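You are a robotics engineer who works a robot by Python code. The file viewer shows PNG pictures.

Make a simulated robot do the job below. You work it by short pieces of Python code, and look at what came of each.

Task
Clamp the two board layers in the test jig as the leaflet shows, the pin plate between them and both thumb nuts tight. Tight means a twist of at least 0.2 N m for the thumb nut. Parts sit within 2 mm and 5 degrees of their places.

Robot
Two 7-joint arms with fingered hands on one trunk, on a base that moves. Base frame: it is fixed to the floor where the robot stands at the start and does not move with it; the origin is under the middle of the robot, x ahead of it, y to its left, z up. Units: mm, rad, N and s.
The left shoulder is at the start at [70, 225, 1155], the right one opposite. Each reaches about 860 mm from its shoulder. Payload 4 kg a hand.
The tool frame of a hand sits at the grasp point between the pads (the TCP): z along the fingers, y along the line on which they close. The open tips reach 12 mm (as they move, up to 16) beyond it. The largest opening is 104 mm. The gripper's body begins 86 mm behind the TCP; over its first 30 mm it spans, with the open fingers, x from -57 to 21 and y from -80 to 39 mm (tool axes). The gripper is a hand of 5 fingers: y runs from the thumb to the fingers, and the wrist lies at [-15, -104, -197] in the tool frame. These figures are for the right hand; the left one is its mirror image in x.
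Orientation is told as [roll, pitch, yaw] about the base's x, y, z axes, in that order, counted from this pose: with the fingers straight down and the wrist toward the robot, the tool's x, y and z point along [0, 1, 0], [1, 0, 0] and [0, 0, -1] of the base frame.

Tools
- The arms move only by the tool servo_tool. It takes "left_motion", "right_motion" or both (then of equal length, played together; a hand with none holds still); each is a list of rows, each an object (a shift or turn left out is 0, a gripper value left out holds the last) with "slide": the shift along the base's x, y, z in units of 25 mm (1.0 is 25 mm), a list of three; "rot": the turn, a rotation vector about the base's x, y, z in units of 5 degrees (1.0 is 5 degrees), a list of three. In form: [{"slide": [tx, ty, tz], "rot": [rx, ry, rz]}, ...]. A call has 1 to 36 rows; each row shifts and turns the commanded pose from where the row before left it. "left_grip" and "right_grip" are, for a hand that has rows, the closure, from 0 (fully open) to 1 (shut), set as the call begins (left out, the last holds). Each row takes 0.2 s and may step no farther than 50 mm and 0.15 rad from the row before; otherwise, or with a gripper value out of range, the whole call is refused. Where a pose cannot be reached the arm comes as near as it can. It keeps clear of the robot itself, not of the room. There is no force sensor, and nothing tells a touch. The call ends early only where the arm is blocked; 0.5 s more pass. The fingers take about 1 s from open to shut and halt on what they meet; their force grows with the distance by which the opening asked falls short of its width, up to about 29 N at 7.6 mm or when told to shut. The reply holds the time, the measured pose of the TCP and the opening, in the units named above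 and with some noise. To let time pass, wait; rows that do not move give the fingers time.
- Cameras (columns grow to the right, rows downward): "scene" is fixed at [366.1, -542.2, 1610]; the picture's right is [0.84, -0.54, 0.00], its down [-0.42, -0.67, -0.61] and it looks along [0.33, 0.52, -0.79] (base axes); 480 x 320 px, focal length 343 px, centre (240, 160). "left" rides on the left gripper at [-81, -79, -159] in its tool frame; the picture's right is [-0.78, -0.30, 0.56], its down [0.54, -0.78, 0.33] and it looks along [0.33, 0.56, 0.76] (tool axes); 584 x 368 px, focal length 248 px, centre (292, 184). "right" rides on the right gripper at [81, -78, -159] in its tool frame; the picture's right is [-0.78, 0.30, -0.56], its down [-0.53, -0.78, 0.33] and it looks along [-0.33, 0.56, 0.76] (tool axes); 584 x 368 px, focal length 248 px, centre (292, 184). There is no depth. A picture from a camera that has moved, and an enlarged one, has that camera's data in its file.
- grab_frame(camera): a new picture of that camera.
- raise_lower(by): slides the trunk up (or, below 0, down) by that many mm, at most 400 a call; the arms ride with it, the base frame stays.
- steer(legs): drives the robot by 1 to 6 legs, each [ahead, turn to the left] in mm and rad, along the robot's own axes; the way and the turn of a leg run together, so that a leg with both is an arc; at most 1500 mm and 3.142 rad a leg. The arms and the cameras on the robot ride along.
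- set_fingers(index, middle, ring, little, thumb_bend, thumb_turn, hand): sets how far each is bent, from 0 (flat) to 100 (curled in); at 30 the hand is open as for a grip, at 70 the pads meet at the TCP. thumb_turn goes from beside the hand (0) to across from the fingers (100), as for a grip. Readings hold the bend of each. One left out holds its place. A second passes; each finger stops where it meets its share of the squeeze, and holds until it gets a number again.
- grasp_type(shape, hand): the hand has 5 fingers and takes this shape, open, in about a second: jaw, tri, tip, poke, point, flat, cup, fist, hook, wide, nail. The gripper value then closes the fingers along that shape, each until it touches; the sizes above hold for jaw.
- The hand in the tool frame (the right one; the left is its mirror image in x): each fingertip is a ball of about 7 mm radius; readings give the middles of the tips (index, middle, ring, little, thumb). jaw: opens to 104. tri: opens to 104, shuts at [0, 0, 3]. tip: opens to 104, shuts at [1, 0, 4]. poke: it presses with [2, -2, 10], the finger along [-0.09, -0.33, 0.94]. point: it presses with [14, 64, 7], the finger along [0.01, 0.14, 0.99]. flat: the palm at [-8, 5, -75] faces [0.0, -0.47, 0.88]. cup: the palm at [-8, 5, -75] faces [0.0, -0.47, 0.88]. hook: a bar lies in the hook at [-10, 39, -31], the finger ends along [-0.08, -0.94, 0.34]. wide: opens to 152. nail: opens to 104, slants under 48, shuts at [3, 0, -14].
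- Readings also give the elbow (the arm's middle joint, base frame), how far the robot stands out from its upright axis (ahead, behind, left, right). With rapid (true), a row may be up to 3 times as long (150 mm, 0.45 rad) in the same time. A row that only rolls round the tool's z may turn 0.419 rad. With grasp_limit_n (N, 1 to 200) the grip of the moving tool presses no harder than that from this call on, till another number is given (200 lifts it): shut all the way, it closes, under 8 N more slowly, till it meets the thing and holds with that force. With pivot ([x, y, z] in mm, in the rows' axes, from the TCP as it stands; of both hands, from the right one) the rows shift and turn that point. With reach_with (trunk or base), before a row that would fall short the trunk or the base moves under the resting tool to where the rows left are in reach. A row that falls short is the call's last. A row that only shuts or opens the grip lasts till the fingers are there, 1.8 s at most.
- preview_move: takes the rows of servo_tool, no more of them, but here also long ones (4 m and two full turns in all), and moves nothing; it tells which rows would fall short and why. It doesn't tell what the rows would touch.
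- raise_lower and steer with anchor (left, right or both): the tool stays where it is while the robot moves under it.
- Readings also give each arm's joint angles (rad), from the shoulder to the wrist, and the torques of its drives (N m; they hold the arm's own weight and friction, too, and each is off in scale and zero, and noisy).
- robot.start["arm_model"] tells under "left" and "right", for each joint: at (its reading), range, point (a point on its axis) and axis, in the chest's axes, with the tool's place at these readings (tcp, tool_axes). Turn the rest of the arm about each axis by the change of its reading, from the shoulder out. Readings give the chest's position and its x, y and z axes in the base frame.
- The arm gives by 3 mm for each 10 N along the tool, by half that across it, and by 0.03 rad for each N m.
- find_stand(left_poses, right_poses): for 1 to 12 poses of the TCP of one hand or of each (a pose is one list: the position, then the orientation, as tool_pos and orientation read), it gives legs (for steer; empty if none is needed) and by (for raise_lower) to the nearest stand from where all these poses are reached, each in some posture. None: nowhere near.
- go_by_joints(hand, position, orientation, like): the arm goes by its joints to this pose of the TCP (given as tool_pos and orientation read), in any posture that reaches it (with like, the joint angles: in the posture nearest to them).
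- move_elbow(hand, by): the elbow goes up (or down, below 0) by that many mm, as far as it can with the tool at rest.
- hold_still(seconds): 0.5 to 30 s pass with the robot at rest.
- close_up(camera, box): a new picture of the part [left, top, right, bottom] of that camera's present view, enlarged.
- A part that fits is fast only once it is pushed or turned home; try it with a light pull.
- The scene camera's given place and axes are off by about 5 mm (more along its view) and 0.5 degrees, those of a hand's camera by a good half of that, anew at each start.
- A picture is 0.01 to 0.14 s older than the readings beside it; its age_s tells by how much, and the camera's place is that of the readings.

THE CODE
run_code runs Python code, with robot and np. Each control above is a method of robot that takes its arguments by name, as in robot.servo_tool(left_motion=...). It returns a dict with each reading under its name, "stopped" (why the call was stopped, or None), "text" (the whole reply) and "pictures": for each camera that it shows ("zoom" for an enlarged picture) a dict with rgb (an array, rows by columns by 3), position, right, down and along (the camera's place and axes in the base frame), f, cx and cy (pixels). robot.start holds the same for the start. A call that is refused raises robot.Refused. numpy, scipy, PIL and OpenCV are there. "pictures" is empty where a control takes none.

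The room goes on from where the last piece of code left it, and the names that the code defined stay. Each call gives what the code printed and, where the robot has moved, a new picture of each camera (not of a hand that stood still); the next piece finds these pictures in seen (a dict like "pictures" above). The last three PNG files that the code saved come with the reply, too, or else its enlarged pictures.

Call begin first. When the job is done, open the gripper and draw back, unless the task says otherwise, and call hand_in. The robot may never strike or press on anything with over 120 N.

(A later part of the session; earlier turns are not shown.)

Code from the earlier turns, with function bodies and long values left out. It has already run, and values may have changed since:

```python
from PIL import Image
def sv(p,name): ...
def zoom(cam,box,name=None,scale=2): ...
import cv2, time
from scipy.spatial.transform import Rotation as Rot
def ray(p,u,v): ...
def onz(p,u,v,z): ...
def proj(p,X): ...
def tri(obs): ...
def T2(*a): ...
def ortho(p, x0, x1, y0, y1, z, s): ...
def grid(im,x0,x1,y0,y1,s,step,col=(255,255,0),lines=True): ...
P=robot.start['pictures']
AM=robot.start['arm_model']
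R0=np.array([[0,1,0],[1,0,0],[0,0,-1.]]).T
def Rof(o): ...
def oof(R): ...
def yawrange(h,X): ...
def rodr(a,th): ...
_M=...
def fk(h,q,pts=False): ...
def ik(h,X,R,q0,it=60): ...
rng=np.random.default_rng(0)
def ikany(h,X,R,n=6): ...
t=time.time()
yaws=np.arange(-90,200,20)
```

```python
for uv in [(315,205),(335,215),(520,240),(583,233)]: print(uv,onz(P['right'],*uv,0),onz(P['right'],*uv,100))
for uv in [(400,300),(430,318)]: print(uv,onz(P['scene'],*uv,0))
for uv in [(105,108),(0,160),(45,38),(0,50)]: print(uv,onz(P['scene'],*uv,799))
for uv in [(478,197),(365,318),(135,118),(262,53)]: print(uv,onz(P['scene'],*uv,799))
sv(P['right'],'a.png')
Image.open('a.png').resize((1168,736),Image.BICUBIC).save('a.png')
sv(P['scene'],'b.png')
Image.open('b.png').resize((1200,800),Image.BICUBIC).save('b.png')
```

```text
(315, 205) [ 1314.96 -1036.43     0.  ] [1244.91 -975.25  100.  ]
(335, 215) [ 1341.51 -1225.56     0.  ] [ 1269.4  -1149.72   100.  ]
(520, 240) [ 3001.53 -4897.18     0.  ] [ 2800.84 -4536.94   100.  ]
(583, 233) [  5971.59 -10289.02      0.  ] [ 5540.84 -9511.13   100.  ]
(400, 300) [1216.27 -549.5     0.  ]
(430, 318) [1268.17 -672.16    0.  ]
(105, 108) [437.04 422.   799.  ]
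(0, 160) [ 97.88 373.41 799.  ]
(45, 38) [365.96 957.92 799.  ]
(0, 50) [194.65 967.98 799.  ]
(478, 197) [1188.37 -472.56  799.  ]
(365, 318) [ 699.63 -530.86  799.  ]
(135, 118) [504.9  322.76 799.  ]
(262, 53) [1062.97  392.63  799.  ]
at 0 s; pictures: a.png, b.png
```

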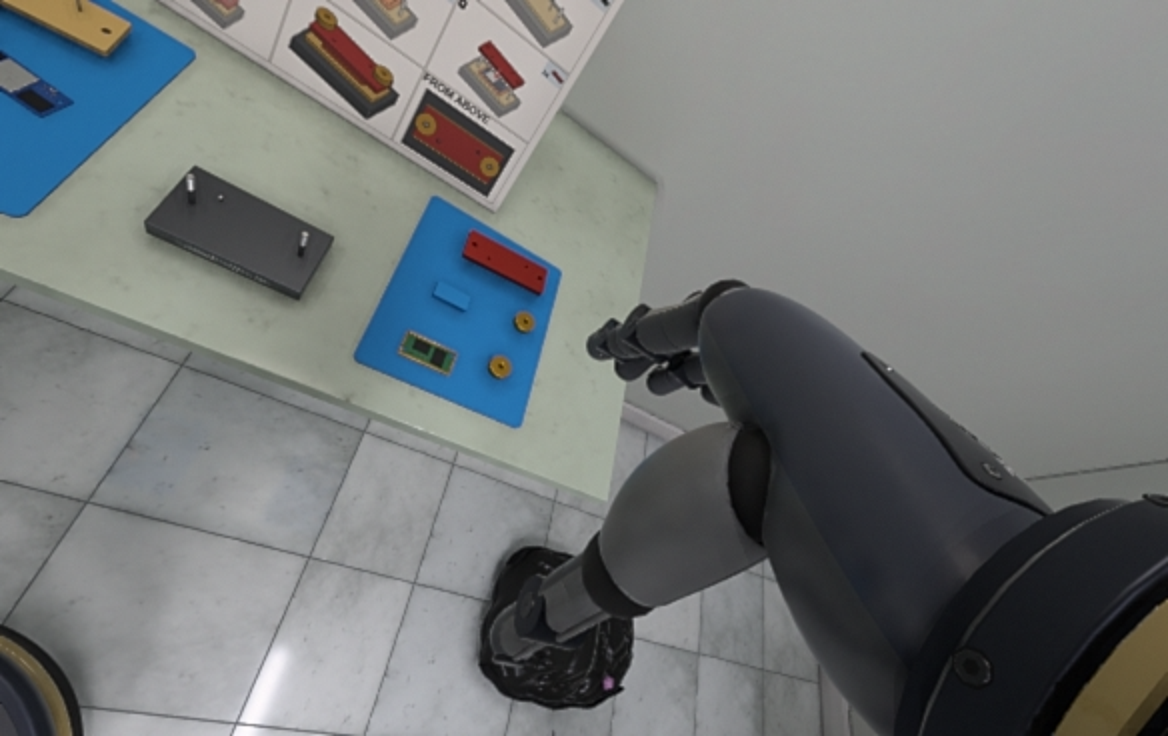

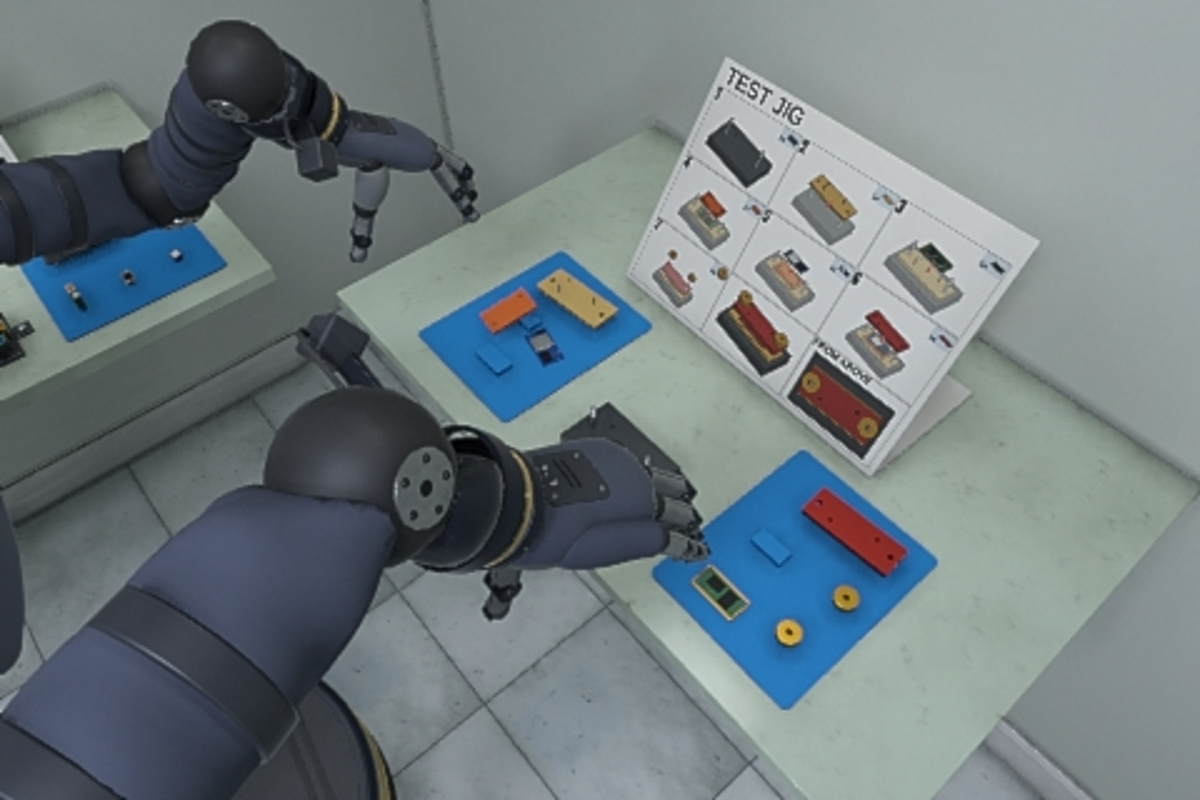

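```python
print(onz(P['right'],280,312,100),onz(P['right'],242,315,50),onz(P['right'],40,360,200))
r=robot.steer(legs=[[0,-0.72],[245,0],[0,0.865]])
print(r['text'])
```

```text
[ 583.74 -956.45  100.  ] [ 510.96 -790.09   50.  ] [ 203.3  -193.15  200.  ]
clock: 6.1
left_tool_pos: [714.5, 14.0, 1052.3]
left_orientation: [-0.001, 0.001, 0.142]
left_width: 103.8
left_shape: jaw
left_bend: [30.0, 30.0, 30.0, 30.0, 30.0, 97.0]
left_fingertips: [[-6.2, 57.4, 2.8], [10.6, 58.9, 3.5], [28.4, 60.4, 0.1], [42.7, 56.9, -18.5], [-0.5, -59.7, 2.3]]
left_joint angles: [1.141, 0.351, -0.71, 1.904, 0.639, -2.012, 0.869]
left_joint torques: [14.2, -0.01, 6.19, 2.69, -0.63, 0.53, 0.03]
left_elbow: [496.5, 211.5, 1037.2]
right_tool_pos: [710.7, -419.0, 1132.2]
right_orientation: [0.0, -0.001, 0.141]
right_width: 103.8
right_shape: jaw
right_bend: [30.0, 30.0, 30.0, 30.0, 30.0, 97.0]
right_fingertips: [[6.2, 58.1, 3.3], [-11.3, 59.3, 4.2], [-27.2, 58.9, 0.1], [-42.7, 56.5, -19.8], [0.5, -59.4, 1.6]]
right_joint angles: [-0.11, 2.18, 0.34, 2.014, 1.799, -0.948, 0.702]
right_joint torques: [9.81, 11.02, 7.41, -3.94, -0.33, 0.44, 0.19]
right_elbow: [358.1, -633.1, 1344.4]
trunk travel left (down, up): [-650.0, 290.0]
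robot x, y, heading: [184.6, -164.2, 0.141]
stands out: [628.0, 270.0, 399.0, 573.0]
chest position: [182.1, -162.1, 1154.6]
chest axes: [[0.9901, 0.1404, -0.0001], [-0.1404, 0.9901, 0.0005], [0.0001, -0.0005, 1.0]]
at 6 s; pictures: scene, right, left
```

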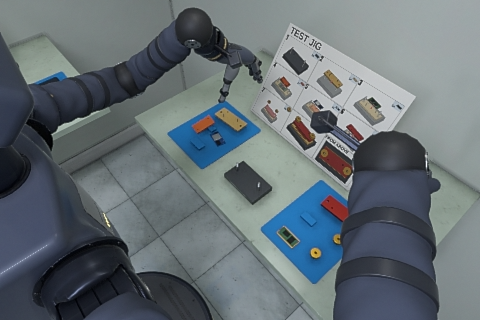

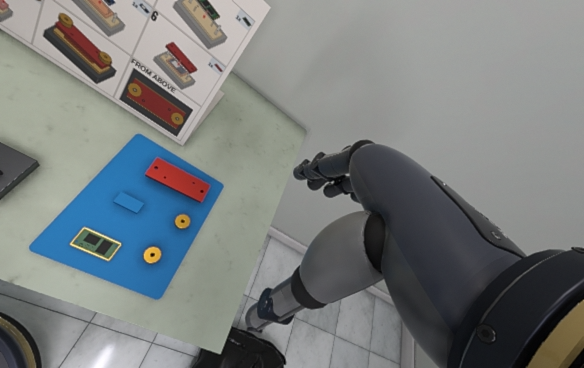

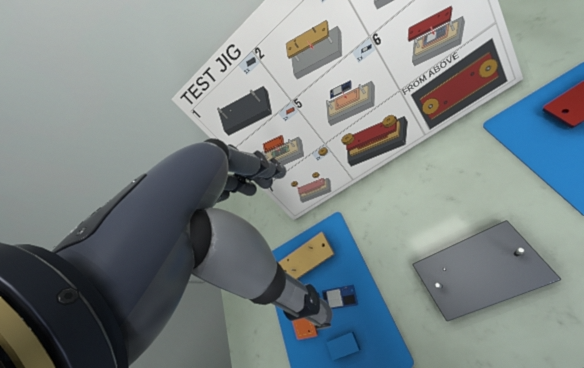

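```python
zoom('left',[310,70,390,130],'a.png')
zoom('left',[400,0,480,70],'b.png')
zoom('scene',[348,85,400,130],'c.png')
L=[]
for i in range(8):
    r=robot.grab_frame(camera='left'); 
    p=r['pictures']['left']
    L.append(np.r_[p['position'],p['along']*1000])
    if i==0: print(r.keys(), r['text'])
print(np.array(L))
L=[]
for i in range(6):
    r=robot.hold_still(seconds=0.5)
    L.append(np.r_[r['left_tool_pos'],np.array(r['left_orientation'])*1000,r['right_tool_pos'],np.array(r['right_orientation'])*1000])
print(np.array(L))
```

```text
dict_keys(['stopped', 'text', 'taken', 'pictures']) taken
[[ 649.4  -76.8 1212.3  501.4  409.7 -762.1]
 [ 649.4  -76.8 1212.3  501.4  409.7 -762.1]
 [ 649.4  -76.8 1212.3  501.4  409.7 -762.1]
 [ 649.4  -76.8 1212.3  501.4  409.7 -762.1]
 [ 649.4  -76.8 1212.3  501.4  409.7 -762.1]
 [ 649.4  -76.8 1212.3  501.4  409.7 -762.1]
 [ 649.4  -76.8 1212.3  501.4  409.7 -762.1]
 [ 649.4  -76.8 1212.3  501.4  409.7 -762.1]]
[[ 714.6   13.8 1052.3   -1.     1.   142.   710.5 -419.  1132.4    0.    -1.   139. ]
 [ 714.6   13.9 1052.3   -1.     1.   142.   710.5 -418.9 1132.4    0.    -1.   139. ]
 [ 714.6   14.1 1052.3   -1.     1.   142.   710.6 -418.8 1132.4    0.    -1.   139. ]
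 [ 714.6   14.1 1052.3   -1.     1.   142.   710.6 -418.8 1132.4    0.    -1.   139. ]
 [ 714.6   14.1 1052.3   -1.     1.   142.   710.6 -418.8 1132.4    0.    -1.   139. ]
 [ 714.6   14.1 1052.3   -1.     1.   142.   710.6 -418.8 1132.4    0.    -1.   139. ]]
at 9 s; pictures: scene, a.png, b.png, c.png
```

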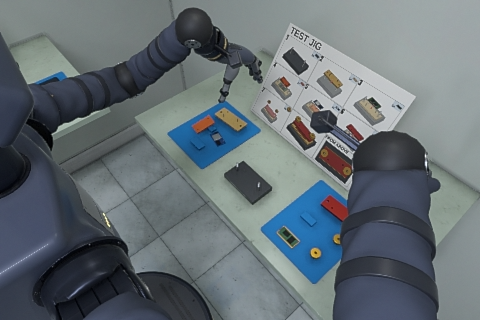

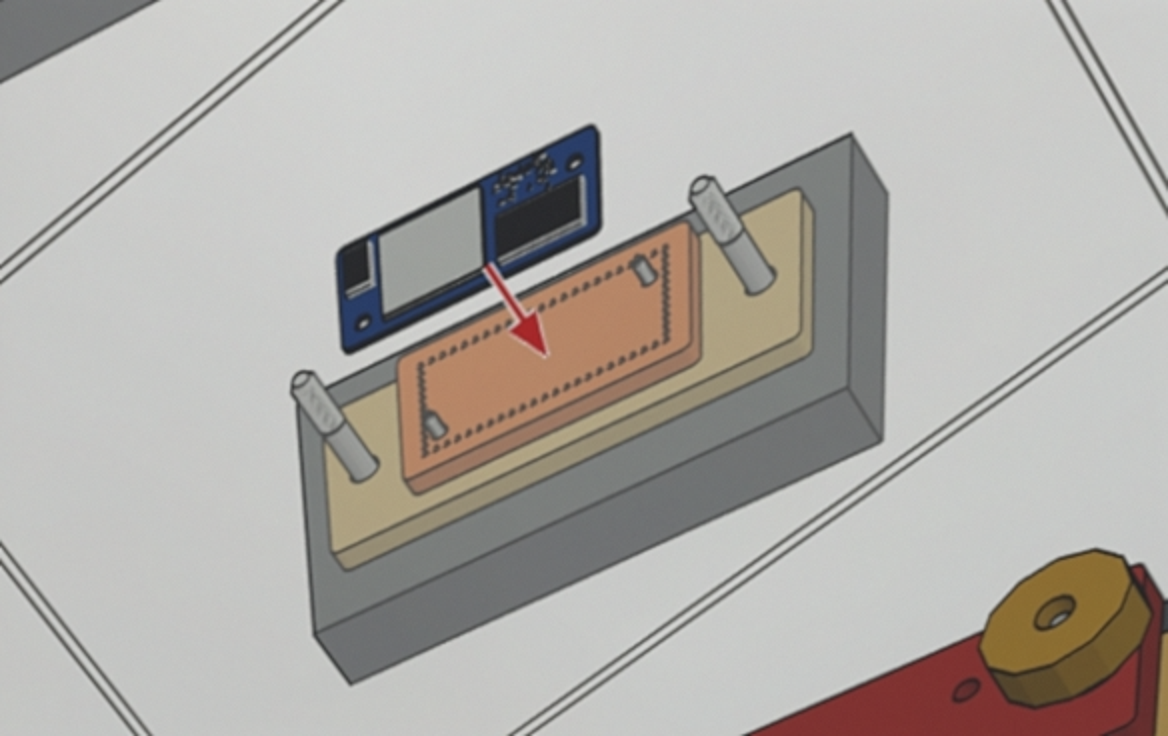

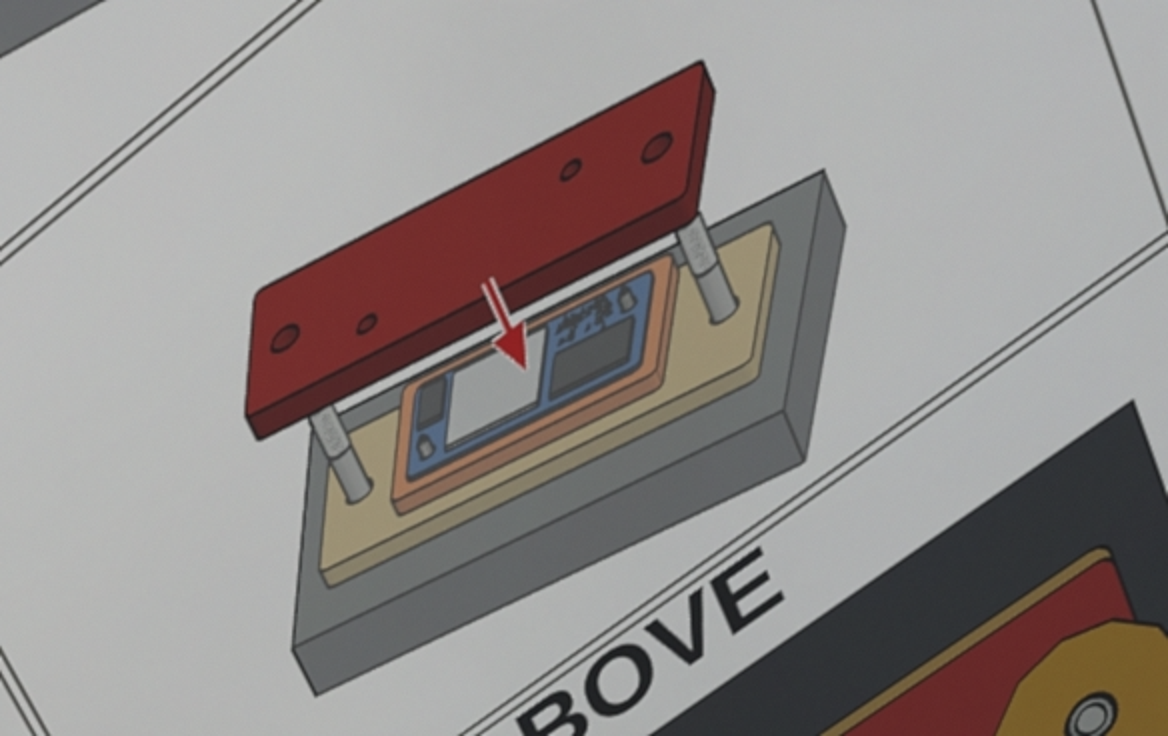

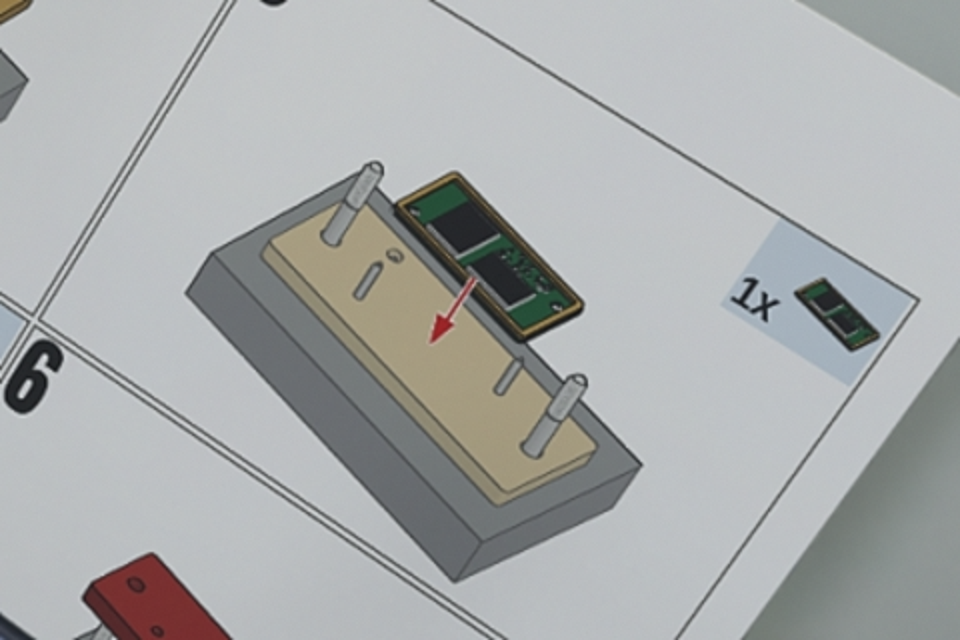

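```python
ST=robot.hold_still(seconds=0.5)
def pose(h,r=None):
    r=r or ST
    return np.array(r[h+'_tool_pos'],float),Rof(r[h+'_orientation'])
CMD={h:pose(h) for h in ('left','right')}
A0=0.145
def Ry(yaw,roll=0,pitch=0): return Rof([roll,pitch,yaw])
def mkrows(p0,R0_,p1,R1,step,rstep):
    dp=np.array(p1,float)-p0; rv=Rot.from_matrix(R1@R0_.T).as_rotvec()
    n=int(max(1,np.ceil(np.linalg.norm(dp)/step-1e-9),np.ceil(np.linalg.norm(rv)/rstep-1e-9)))
    return [{'slide':(dp/n/25).tolist(),'rot':(rv/n/np.radians(5)).tolist()} for _ in range(n)]
LAST={}
def servo(h,rows,grip=None,**kw):
    global ST
    for i in range(0,len(rows),36):
        a={h+'_motion':rows[i:i+36]}
        if grip is not None: a[h+'_grip']=float(grip)
        a.update(kw)
        ST=robot.servo_tool(**a)
        if ST['stopped']:
            print('STOPPED',h,ST['stopped']); print(ST['text'][:400]); CMD[h]=pose(h); return False
        p,R=CMD[h]
        for row in rows[i:i+36]:
            dR=Rot.from_rotvec(np.array(row.get('rot',[0,0,0]))*np.radians(5)).as_matrix()
            p=p+np.array(row.get('slide',[0,0,0]))*25; R=dR@R
        CMD[h]=(p,R)
    return True
def goto(h,p=None,R=None,step=30,rstep=0.1,grip=None,**kw):
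    p0,R0_=CMD[h]
    p=p0 if p is None else p; R=R0_ if R is None else R
    return servo(h,mkrows(p0,R0_,p,R,step,rstep),grip,**kw)
def rel(h,d=(0,0,0),rv=(0,0,0),**kw):
    p0,R0_=CMD[h]
    return goto(h,p0+np.array(d,float),Rot.from_rotvec(rv).as_matrix()@R0_,**kw)
def rep(h):
    p,R=pose(h);pc,Rc=CMD[h]
    print(h,'pos',p,'ori',ST[h+'_orientation'],'err',p-pc,Rot.from_matrix(R@Rc.T).as_rotvec()*1000,'w',ST[h+'_width'],'q',np.array(ST[h+'_joint angles']))
def mosaic(cam,k=2):
    W,H=584,368;bw,bh=W//k,H//k
    im=np.zeros((H*k,W*k,3),np.uint8)
    for i in range(k):
        for j in range(k):
            p=robot.close_up(camera=cam,box=[j*bw,i*bh,(j+1)*bw,(i+1)*bh])['pictures']['zoom']
            im[i*H:(i+1)*H,j*W:(j+1)*W]=p['rgb']
            if i==0 and j==0: q=dict(p)
    q['rgb']=im;q['cam']=cam
    return q
t=time.time()
VIEWS=[]
def view(h):
    m=mosaic(h);m['tool']=pose(h);m['cmd']=CMD[h];VIEWS.append(m);return m
m=view('left');print(time.time()-t,{k:v for k,v in m.items() if k!='rgb'})
m=view('right')
goto('left',[640,60,980],Ry(A0));rep('left')
m=view('left');sv(m,'a.png')
print(time.time()-t)
```

```text
2.310347557067871 {'position': array([ 649.4,  -76.6, 1212.3]), 'right': array([-0.18, -0.81, -0.56]), 'down': array([-0.85,  0.42, -0.33]), 'along': array([ 0.5 ,  0.41, -0.76]), 'f': 495.6, 'cx': 584.0, 'cy': 368.0, 'age_s': 0.034, 'cam': 'left', 'tool': (array([ 714.6,   14.1, 1052.3]), array([[-0.14,  0.99, -0.  ],
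       [ 0.99,  0.14, -0.  ],
       [-0.  , -0.  , -1.  ]])), 'cmd': (array([ 714.6,   14.1, 1052.3]), array([[-0.14,  0.99, -0.  ],
       [ 0.99,  0.14, -0.  ],
       [-0.  , -0.  , -1.  ]]))}
left pos [638.7  58.9 979.4] ori [-0.002, -0.002, 0.14] err [-1.3 -1.1 -0.6] [-1.7  -2.26 -5.  ] w 103.8 q [ 1.09  0.76 -0.94  2.24  0.82 -1.78  1.14]
7.806831121444702
at 11 s; pictures: scene, left, a.png
```

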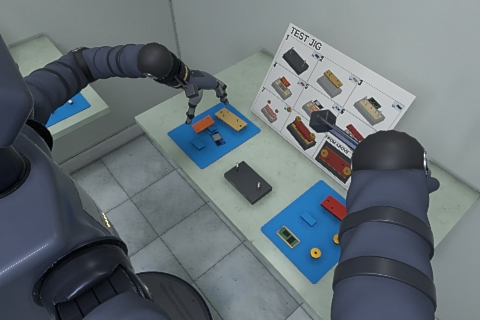

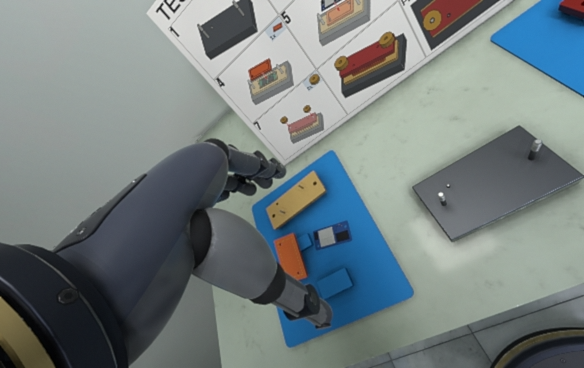

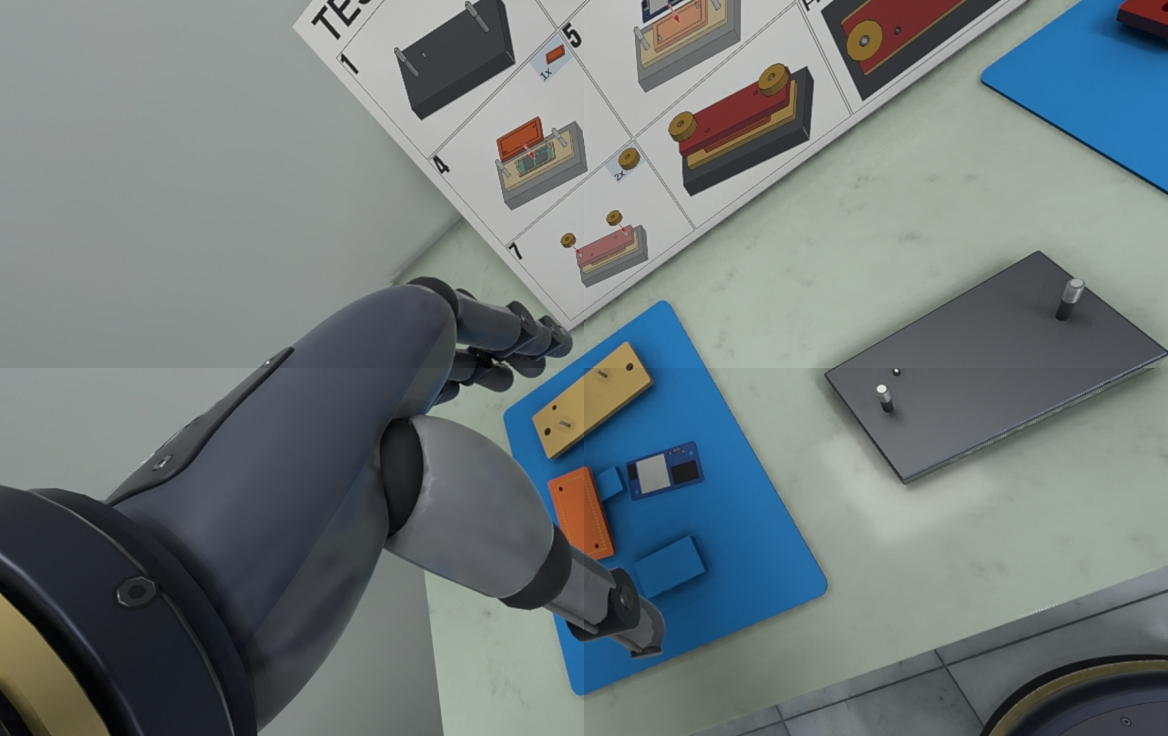

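```python
t=time.time()
for p,o in [([700,170,930],[0,0,A0]),([700,170,930],[0,0,-0.5]),([690,130,920],[0,0,-1.2]),([680,-30,930],[0,0,-1.2]),([680,-30,930],[0,0,-0.5]),([690,-40,920],[0,0,A0]),([700,60,950],[0,0,0.6]),([700,60,950],[0.25,-0.25,0.1]),([720,60,950],[-0.3,-0.3,-0.3])]:
    ok=goto('left',p,Rof(o));rep('left')
    if not ok:break
    m=view('left')
print(time.time()-t)
def sheet(ms,name,w=584):
    ims=[cv2.resize(m['rgb'],(w,w*368//584),interpolation=cv2.INTER_AREA) for m in ms]
    while len(ims)%3: ims.append(ims[0]*0)
    Image.fromarray(np.vstack([np.hstack(ims[i:i+3]) for i in range(0,len(ims),3)])).save(name)
sheet(VIEWS[3:],'a.png')
```

```text
left pos [700.3 170.1 928.7] ori [0.0, 0.001, 0.138] err [ 0.3  0.1 -1.3] [-0.14  0.99 -7.  ] w 103.8 q [ 0.98  0.96 -0.91  1.96  0.84 -1.4   0.84]
left pos [700.5 171.3 929.2] ori [0.006, -0.001, -0.501] err [ 0.5  1.3 -0.8] [ 4.78 -3.76 -1.  ] w 103.8 q [ 0.98  1.02 -0.87  1.81  1.31 -1.16  0.01]
left pos [687.9 128.2 917.9] ori [0.006, -0.004, -1.204] err [-2.1 -1.8 -2.1] [-1.57 -7.04 -3.99] w 103.8 q [ 1.02  0.88 -0.89  1.6   1.67 -1.34 -0.78]
left pos [679.7 -30.9 929.5] ori [0.006, -0.002, -1.202] err [-0.3 -0.9 -0.5] [ 0.3  -6.32 -1.99] w 103.8 q [ 1.09  0.62 -1.01  1.77  1.44 -1.28 -0.35]
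left pos [679.9 -30.4 929.6] ori [-0.001, -0.001, -0.503] err [-0.1 -0.4 -0.4] [-1.36 -0.4  -3.  ] w 103.8 q [ 1.04  0.62 -1.03  2.01  0.92 -1.37  0.55]
left pos [688.8 -40.1 919.1] ori [0.002, -0.003, 0.149] err [-1.2 -0.1 -0.9] [ 2.42 -2.67  4.  ] w 103.8 q [ 1.05  0.43 -1.11  2.    0.56 -1.77  1.2 ]
left pos [698.5  61.8 950.6] ori [-0.001, 0.003, 0.601] err [-1.5  1.8  0.6] [-2.52  1.91  1.  ] w 103.8 q [ 1.13  0.57 -1.07  1.97  0.62 -1.94  1.46]
left pos [699.2  59.5 949.3] ori [0.25, -0.252, 0.101] err [-0.8 -0.5 -0.7] [ 0.2  -1.99  1.  ] w 103.8 q [ 1.19  0.68 -1.29  2.15  0.39 -1.71  1.15]
left pos [719.5  60.7 950.8] ori [-0.299, -0.298, -0.305] err [-0.5  0.7  0.8] [ 1.51  1.62 -4.71] w 103.8 q [ 1.06  1.02 -1.12  1.95  1.16 -0.69  0.54]
29.569320917129517
at 27 s; pictures: scene, left, a.png
```

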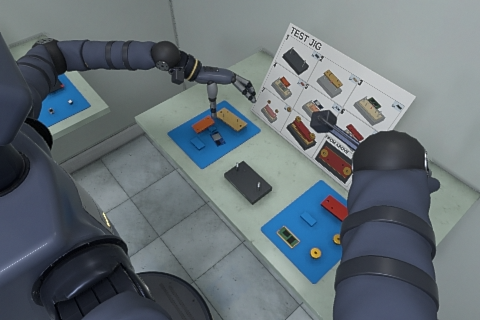

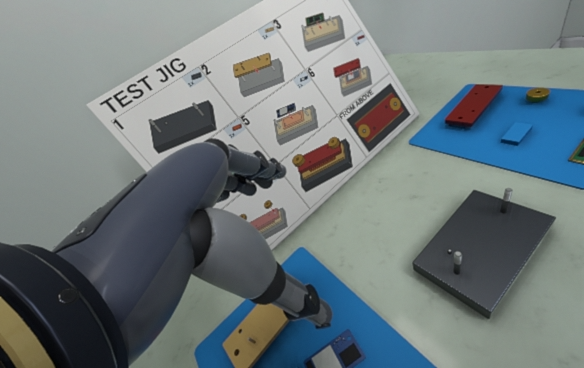

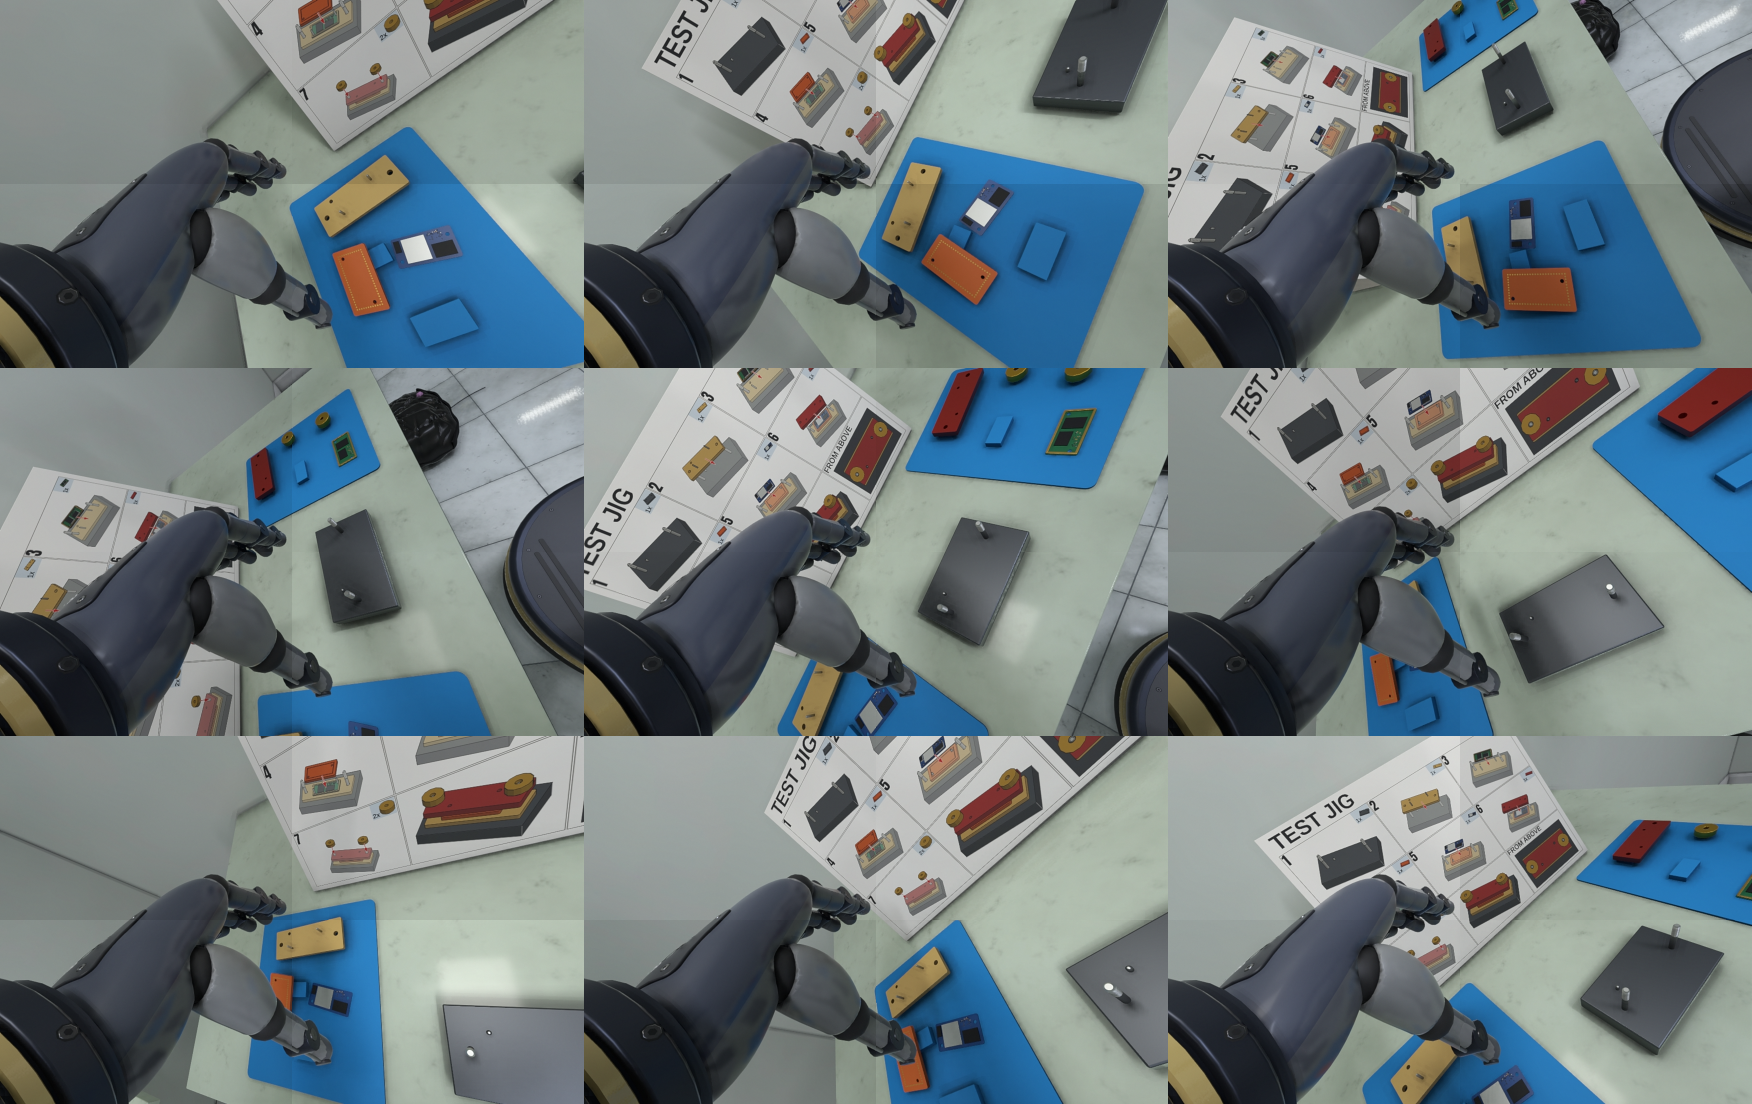

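```python
goto('left',[620,200,1000],Ry(-0.3));rep('left')
n0=len(VIEWS)
for p,o in [([700,-380,1000],[0,0,A0]),([740,-340,930],[0,0,A0]),([750,-330,930],[0,0,0.8]),([730,-300,920],[0,0,1.5]),([690,-150,930],[0,0,1.5]),([690,-150,930],[0,0,0.8]),([700,-140,920],[0,0,A0]),([730,-250,950],[0,0,-0.3]),([730,-250,950],[-0.25,-0.25,0.2]),([740,-250,950],[0.3,-0.3,0.5])]:
    ok=goto('right',p,Rof(o));rep('right')
    if not ok:break
    m=view('right')
sheet(VIEWS[n0:],'a.png')
```

```text
left pos [619.2 198.8 999.6] ori [0.001, -0.004, -0.305] err [-0.8 -1.2 -0.4] [-0.24 -4.12 -5.  ] w 103.8 q [ 1.22  1.35 -1.04  2.1   1.41 -1.15  0.31]
right pos [ 698.7 -378.5  997.8] ori [-0.002, 0.0, 0.149] err [-1.3  1.5 -2.2] [-1.98 -0.29  4.  ] w 103.8 q [-0.41  2.23  0.28  2.23  1.25 -0.71  1.24]
right pos [ 736.6 -341.   927.8] ori [-0.002, 0.0, 0.149] err [-3.4 -1.  -2.2] [-1.98 -0.29  4.  ] w 103.8 q [-0.79  2.35  0.45  2.09  0.99 -0.67  1.53]
right pos [ 749.5 -330.5  930. ] ori [0.0, 0.0, 0.802] err [-0.5 -0.5  0. ] [0. 0. 2.] w 103.8 q [-0.86  2.24  0.53  1.89  1.84 -0.39  0.05]
right pos [ 728.9 -297.8  919.5] ori [0.001, 0.0, 1.506] err [-1.1  2.2 -0.5] [0.07 1.   6.  ] w 103.8 q [-1.12  2.25  0.81  1.68  2.46 -0.75 -1.11]
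right pos [ 687.6 -151.4  928.7] ori [0.004, 0.002, 1.501] err [-2.4 -1.4 -1.3] [-1.71  4.13  1.  ] w 103.8 q [-1.14  2.56  0.9   1.79  2.28 -0.52 -0.64]
right pos [ 687.7 -149.1  930.4] ori [-0.001, 0.003, 0.799] err [-2.3  0.9  0.4] [-2.85  1.37 -1.  ] w 103.8 q [-1.11  2.57  0.93  2.03  1.14 -0.62  1.06]
right pos [ 690.3 -149.7  930.2] ori [-0.004, 0.0, 0.688] err [-9.7 -9.7 10.2] [ -3.7   -1.64 543.  ] w 103.8 q [-1.16  2.56  0.99  2.04  1.07 -0.75  1.19]
right pos [ 720.5 -259.2  959.8] ori [0.005, 0.0, 0.246] err [-9.5 -9.2  9.8] [  5.06  -0.14 546.  ] w 103.8 q [-0.98  2.35  0.87  2.12  1.1  -0.92  1.41]
right pos [ 720.2 -257.9  960.3] ori [-0.34, -0.09, 0.732] err [-9.8 -7.9 10.3] [-152.86  104.1   515.26] w 103.8 q [-0.94  2.37  0.77  2.22  0.79 -0.83  1.13]
right pos [ 729.5 -259.6  958.3] ori [0.093, -0.408, 1.075] err [-10.5  -9.6   8.3] [ -61.45 -215.8   500.83] w 103.8 q [-0.8   2.39  0.26  1.92  1.    0.42  0.84]
at 44 s; pictures: scene, right, left, a.png
```

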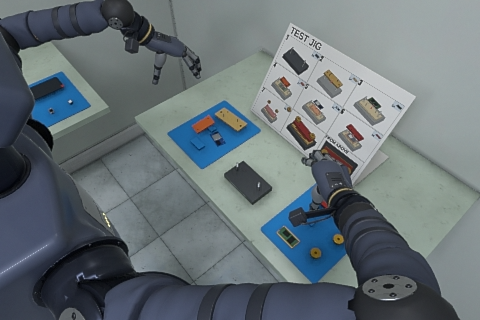

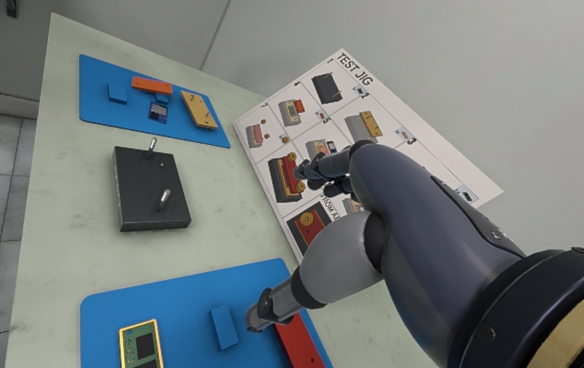

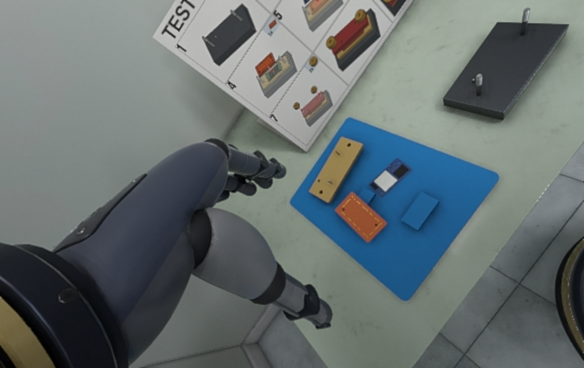

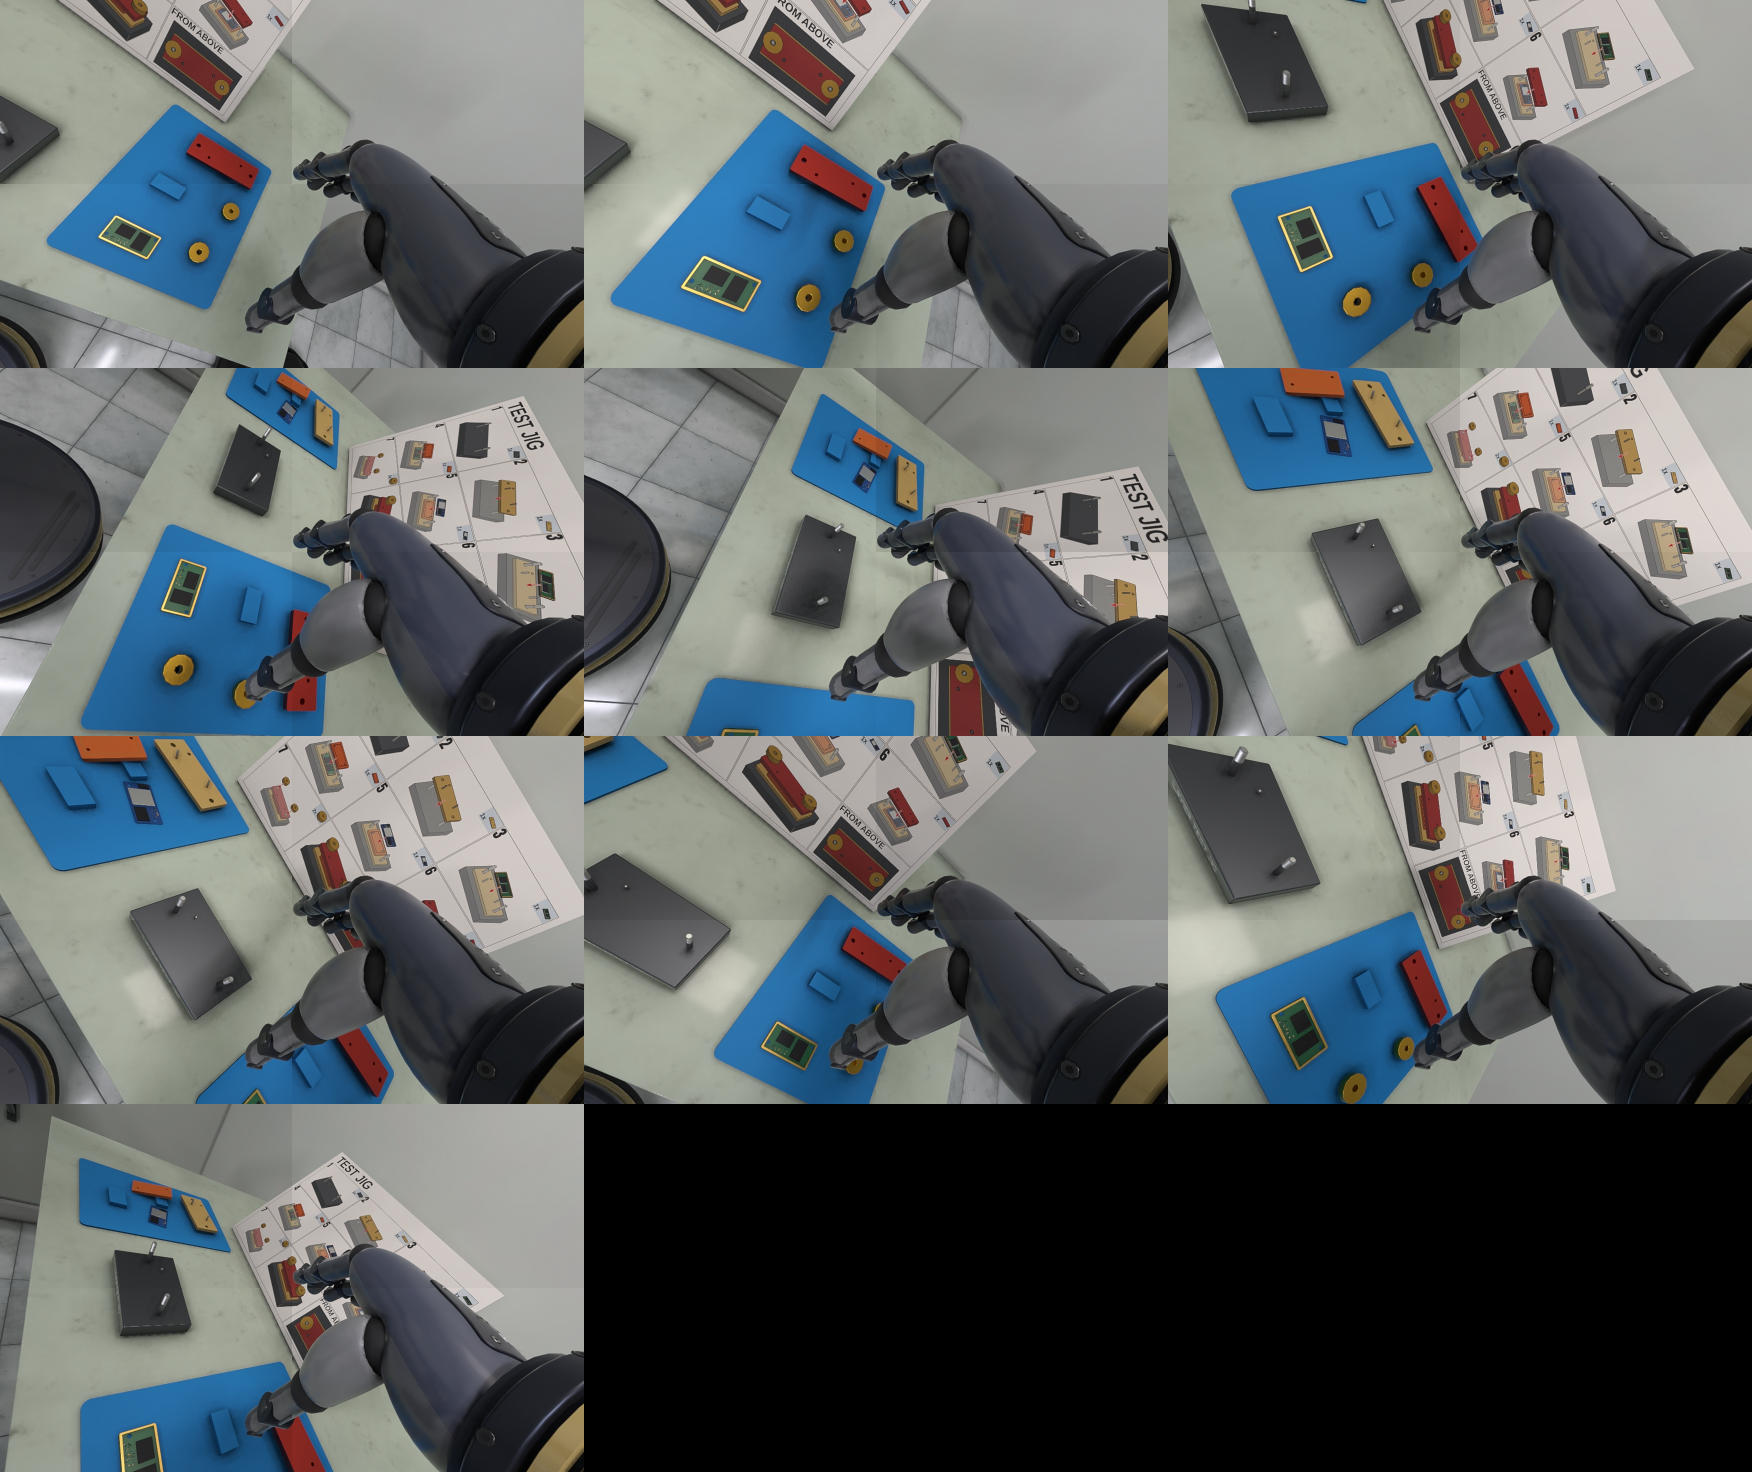

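```python
def servo(h,rows,grip=None,**kw):
    global ST
    for i in range(0,len(rows),36):
        a={h+'_motion':rows[i:i+36]}
        if grip is not None: a[h+'_grip']=float(grip)
        a.update(kw)
        ST=robot.servo_tool(**a)
        p,R=CMD[h]
        piv=None if 'pivot' not in kw else R.T@np.array(kw['pivot'],float)
        for row in rows[i:i+36]:
            dR=Rot.from_rotvec(np.array(row.get('rot',[0,0,0]))*np.radians(5)).as_matrix()
            if piv is not None: p=p+R@piv-dR@R@piv
            p=p+np.array(row.get('slide',[0,0,0]))*25; R=dR@R
        CMD[h]=(p,R)
        pm,Rm=pose(h)
        head=ST['text'].split('clock:')[0].strip()
        if head: print('TEXT:',head)
        if ST['stopped'] or 'short' in ST['text'] or np.linalg.norm(pm-p)>8 or Rot.from_matrix(Rm@R.T).magnitude()>0.06:
            print('STOPPED/SHORT',h,ST['stopped'],pm-p,Rot.from_matrix(Rm@R.T).as_rotvec()); print([l for l in ST['text'].split('\n') if not l.startswith(('left_','right_'))]); CMD[h]=pose(h); return False
    return True
CMD['right']=pose('right')
goto('right',[620,-400,1080],Ry(0.6));rep('right')
def gbj(h,p,R,like):
    global ST
    ST=robot.go_by_joints(hand=h,position=[float(x) for x in p],orientation=[float(x) for x in oof(R)],like=[float(x) for x in like])
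    CMD[h]=(np.array(p,float),R); print(ST['stopped']); rep(h)
gbj('right',[680,-380,1050],Ry(0.6),[1.1,0.9,-1.0,2.0,1.1,-1.4,0.5])
```

```text
right pos [ 618.4 -398.1 1079.3] ori [0.001, -0.003, 0.597] err [-1.6  1.9 -0.7] [ 2.52 -1.92 -3.  ] w 103.8 q [ 0.16  2.56 -0.24  2.29 -0.41  0.39  2.69]
None
right pos [ 679.8 -380.2 1050.4] ori [-0.002, 0.001, 0.6] err [-0.2 -0.2  0.4] [-2.22 -0.3   0.  ] w 103.8 q [ 1.08  1.29 -0.69  2.15  1.46 -1.37  0.34]
at 49 s; pictures: scene, right
```

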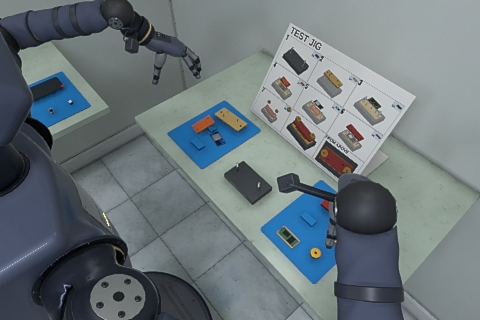

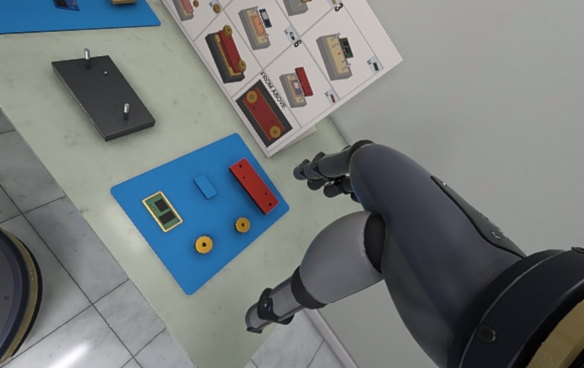

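```python
for p,o in [([720,-300,950],[0,0,0.3]),([700,-140,920],[0,0,A0]),([700,-170,930],[0,0,1.0])]:
    ok=goto('right',p,Rof(o));rep('right')
    if not ok:break
    m=view('right')
goto('right',[680,-380,1000],Ry(0.6));rep('right')
def camR(p):
    M=np.array([p['right'],p['down'],p['along']]).T
    U,S,Vt=np.linalg.svd(M);return U@Vt
# camera in tool frame according to the data
for h in ('left','right'):
    L=[]
    for m in VIEWS:
        if m['cam']==h:
            t_,R_=m['tool'];L.append(np.r_[R_.T@(m['position']-t_),Rot.from_matrix(R_.T@camR(m)).as_rotvec()*1000])
    print(h,np.mean(L,0),np.std(L,0))
# hand masks
HM={}
for h in ('left','right'):
    poly=np.array([[0,240],[55,240],[150,160],[205,135],[275,145],[292,170],[275,195],[240,205],[275,255],[325,290],[338,320],[320,333],[270,312],[195,282],[130,368],[0,368]])
    if h=='right': poly=np.c_[584-poly[:,0],poly[:,1]]
    mk=np.full((736,1168),255,np.uint8);cv2.fillPoly(mk,[(poly*2).astype(np.int32)],0);mk=cv2.erode(mk,np.ones((15,15),np.uint8))
    mk[364:372]=0;mk[:,580:588]=0
    HM[h]=mk
sift=cv2.SIFT_create(contrastThreshold=0.015)
for m in VIEWS:
    g=cv2.cvtColor(m['rgb'],cv2.COLOR_RGB2GRAY)
    kp,de=sift.detectAndCompute(g,HM[m['cam']])
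    m['kp']=np.array([k.pt for k in kp])+0.5-0.25;m['de']=de;m['ks']=np.array([k.size for k in kp])
print([len(m['kp']) for m in VIEWS])
```

```text
right pos [ 721.  -300.7  950.8] ori [-0.001, 0.0, 0.302] err [ 1.  -0.7  0.8] [-0.96 -0.3   2.  ] w 103.8 q [ 1.02  0.98 -0.94  2.14  0.92 -1.43  0.84]
right pos [ 698.8 -137.3  919.3] ori [0.0, 0.004, 0.148] err [-1.2  2.7 -0.7] [-0.58  3.96  3.  ] w 103.8 q [ 1.08  0.45 -1.15  2.    0.59 -1.75  1.23]
right pos [ 699.6 -170.4  929.3] ori [-0.004, 0.001, 0.998] err [-0.4 -0.4 -0.7] [-3.01 -2.82 -2.  ] w 103.8 q [ 1.1   0.72 -1.07  1.96  1.13 -1.23  0.26]
right pos [ 682.4 -378.8 1002. ] ori [0.0, -0.001, 0.6] err [2.4 1.2 2. ] [ 0.56 -0.83  0.  ] w 103.8 q [ 1.02  1.35 -0.81  2.18  1.39 -1.2   0.34]
left [  -81.05   -77.9   -159.03  -673.06  -671.28 -2506.21] [1.16 1.01 0.62 1.79 1.51 1.83]
right [  80.91  -78.21 -158.75 -673.3   671.93 2507.08] [0.72 0.63 0.78 1.47 1.67 1.13]
[1395, 1274, 1167, 713, 1095, 1541, 1277, 1342, 1027, 687, 1111, 1489, 975, 713, 922, 1323, 959, 1116, 1186, 995, 834, 979, 1056, 959, 1108]
at 56 s; pictures: scene, right, 165_zoom.png, 166_zoom.png, 167_zoom.png
```

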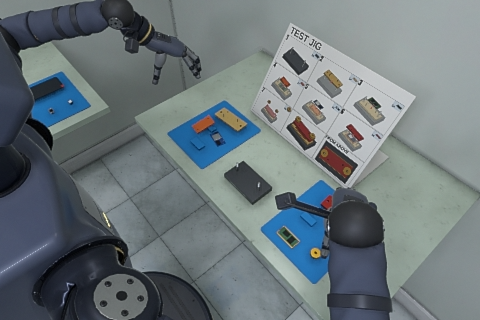

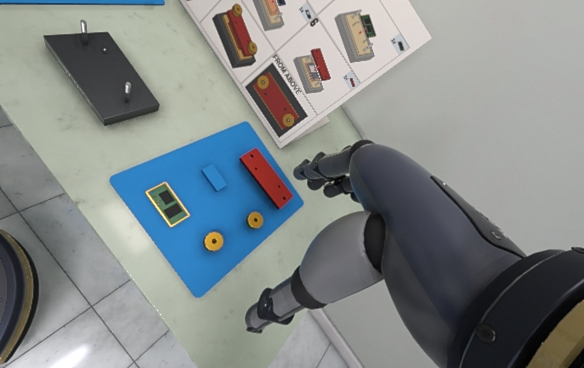

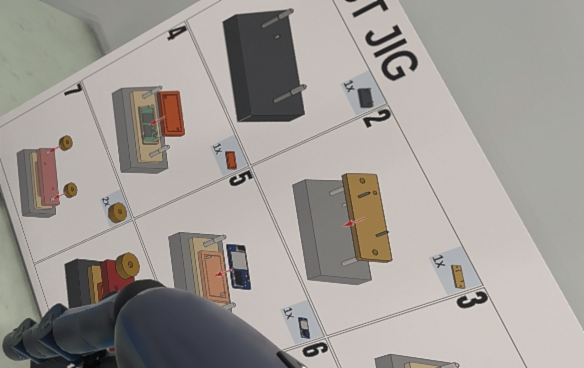

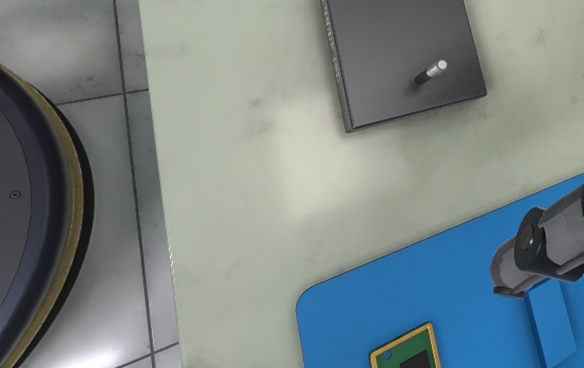

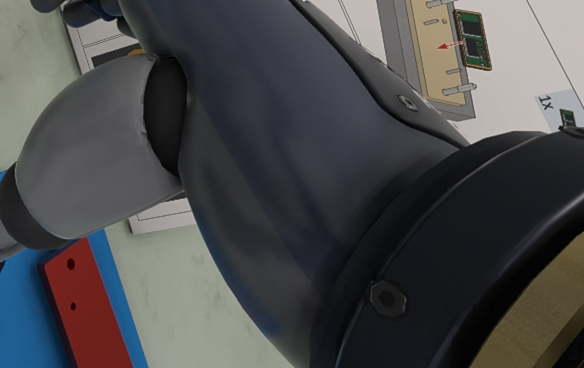

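```python
def nopic(): Image.fromarray(np.zeros((8,8,3),np.uint8)).save('z.png')
def rays(p,uv):
    d=np.c_[(uv[:,0]-p['cx'])/p['f'],(uv[:,1]-p['cy'])/p['f'],np.ones(len(uv))]@camR(p).T
    return d/np.linalg.norm(d,axis=1)[:,None]
bf=cv2.BFMatcher()
N=len(VIEWS);pairs=[]
for i in range(N):
  for j in range(i+1,N):
    a,b=VIEWS[i],VIEWS[j]
    mm=bf.knnMatch(a['de'],b['de'],k=2)
    ij=np.array([(x.queryIdx,x.trainIdx) for x,y in mm if x.distance<0.75*y.distance and a['ks'][x.queryIdx]<14 and b['ks'][x.trainIdx]<14])
    if len(ij)<8: continue
    da,db=rays(a,a['kp'][ij[:,0]]),rays(b,b['kp'][ij[:,1]])
    n=np.cross(da,db);s=np.linalg.norm(n,axis=1);w=b['position']-a['position']
    dist=np.abs(n@w)/np.maximum(s,1e-6)
    ta=np.einsum('ij,ij->i',np.cross(w,db),n)/np.maximum(s,1e-6)**2
    X=a['position']+da*ta[:,None]
    ok=(dist<8)&(s>0.08)&(X[:,2]>770)&(X[:,2]<1150)&(X[:,0]>480)&(X[:,0]<1200)&(ta>120)
    if ok.sum()>=8: pairs.append((i,j,ij[ok],X[ok]))
print(len(pairs),sum(len(p[2]) for p in pairs))
par={}
def find(x):
    while par.setdefault(x,x)!=x:
        par[x]=par[par[x]];x=par[x]
    return x
def key(i,k): return (i,)+tuple(np.round(VIEWS[i]['kp'][k],2))
for i,j,ij,X in pairs:
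    for u,v in ij: par[find(key(i,u))]=find(key(j,v))
tr={}
for x in list(par): tr.setdefault(find(x),[]).append(x)
TR=[]
for t_ in tr.values():
    vs=[x[0] for x in t_]
    t_=[x for x in t_ if vs.count(x[0])==1]
    if len(t_)>=3:
        X,e=tri([(VIEWS[x[0]],x[1],x[2]) for x in t_])
        if max(e)<8: TR.append((X,t_))
print(len(TR),np.bincount([x[0] for X,t_ in TR for x in t_]))
nopic()
```

```text
269 19004
729 [255 149 187  94 191 146  90 214 194 130 201 241 105  85 167 184  91 211 214 161 163 153 147 195 197]
at 56 s; pictures: z.png
```

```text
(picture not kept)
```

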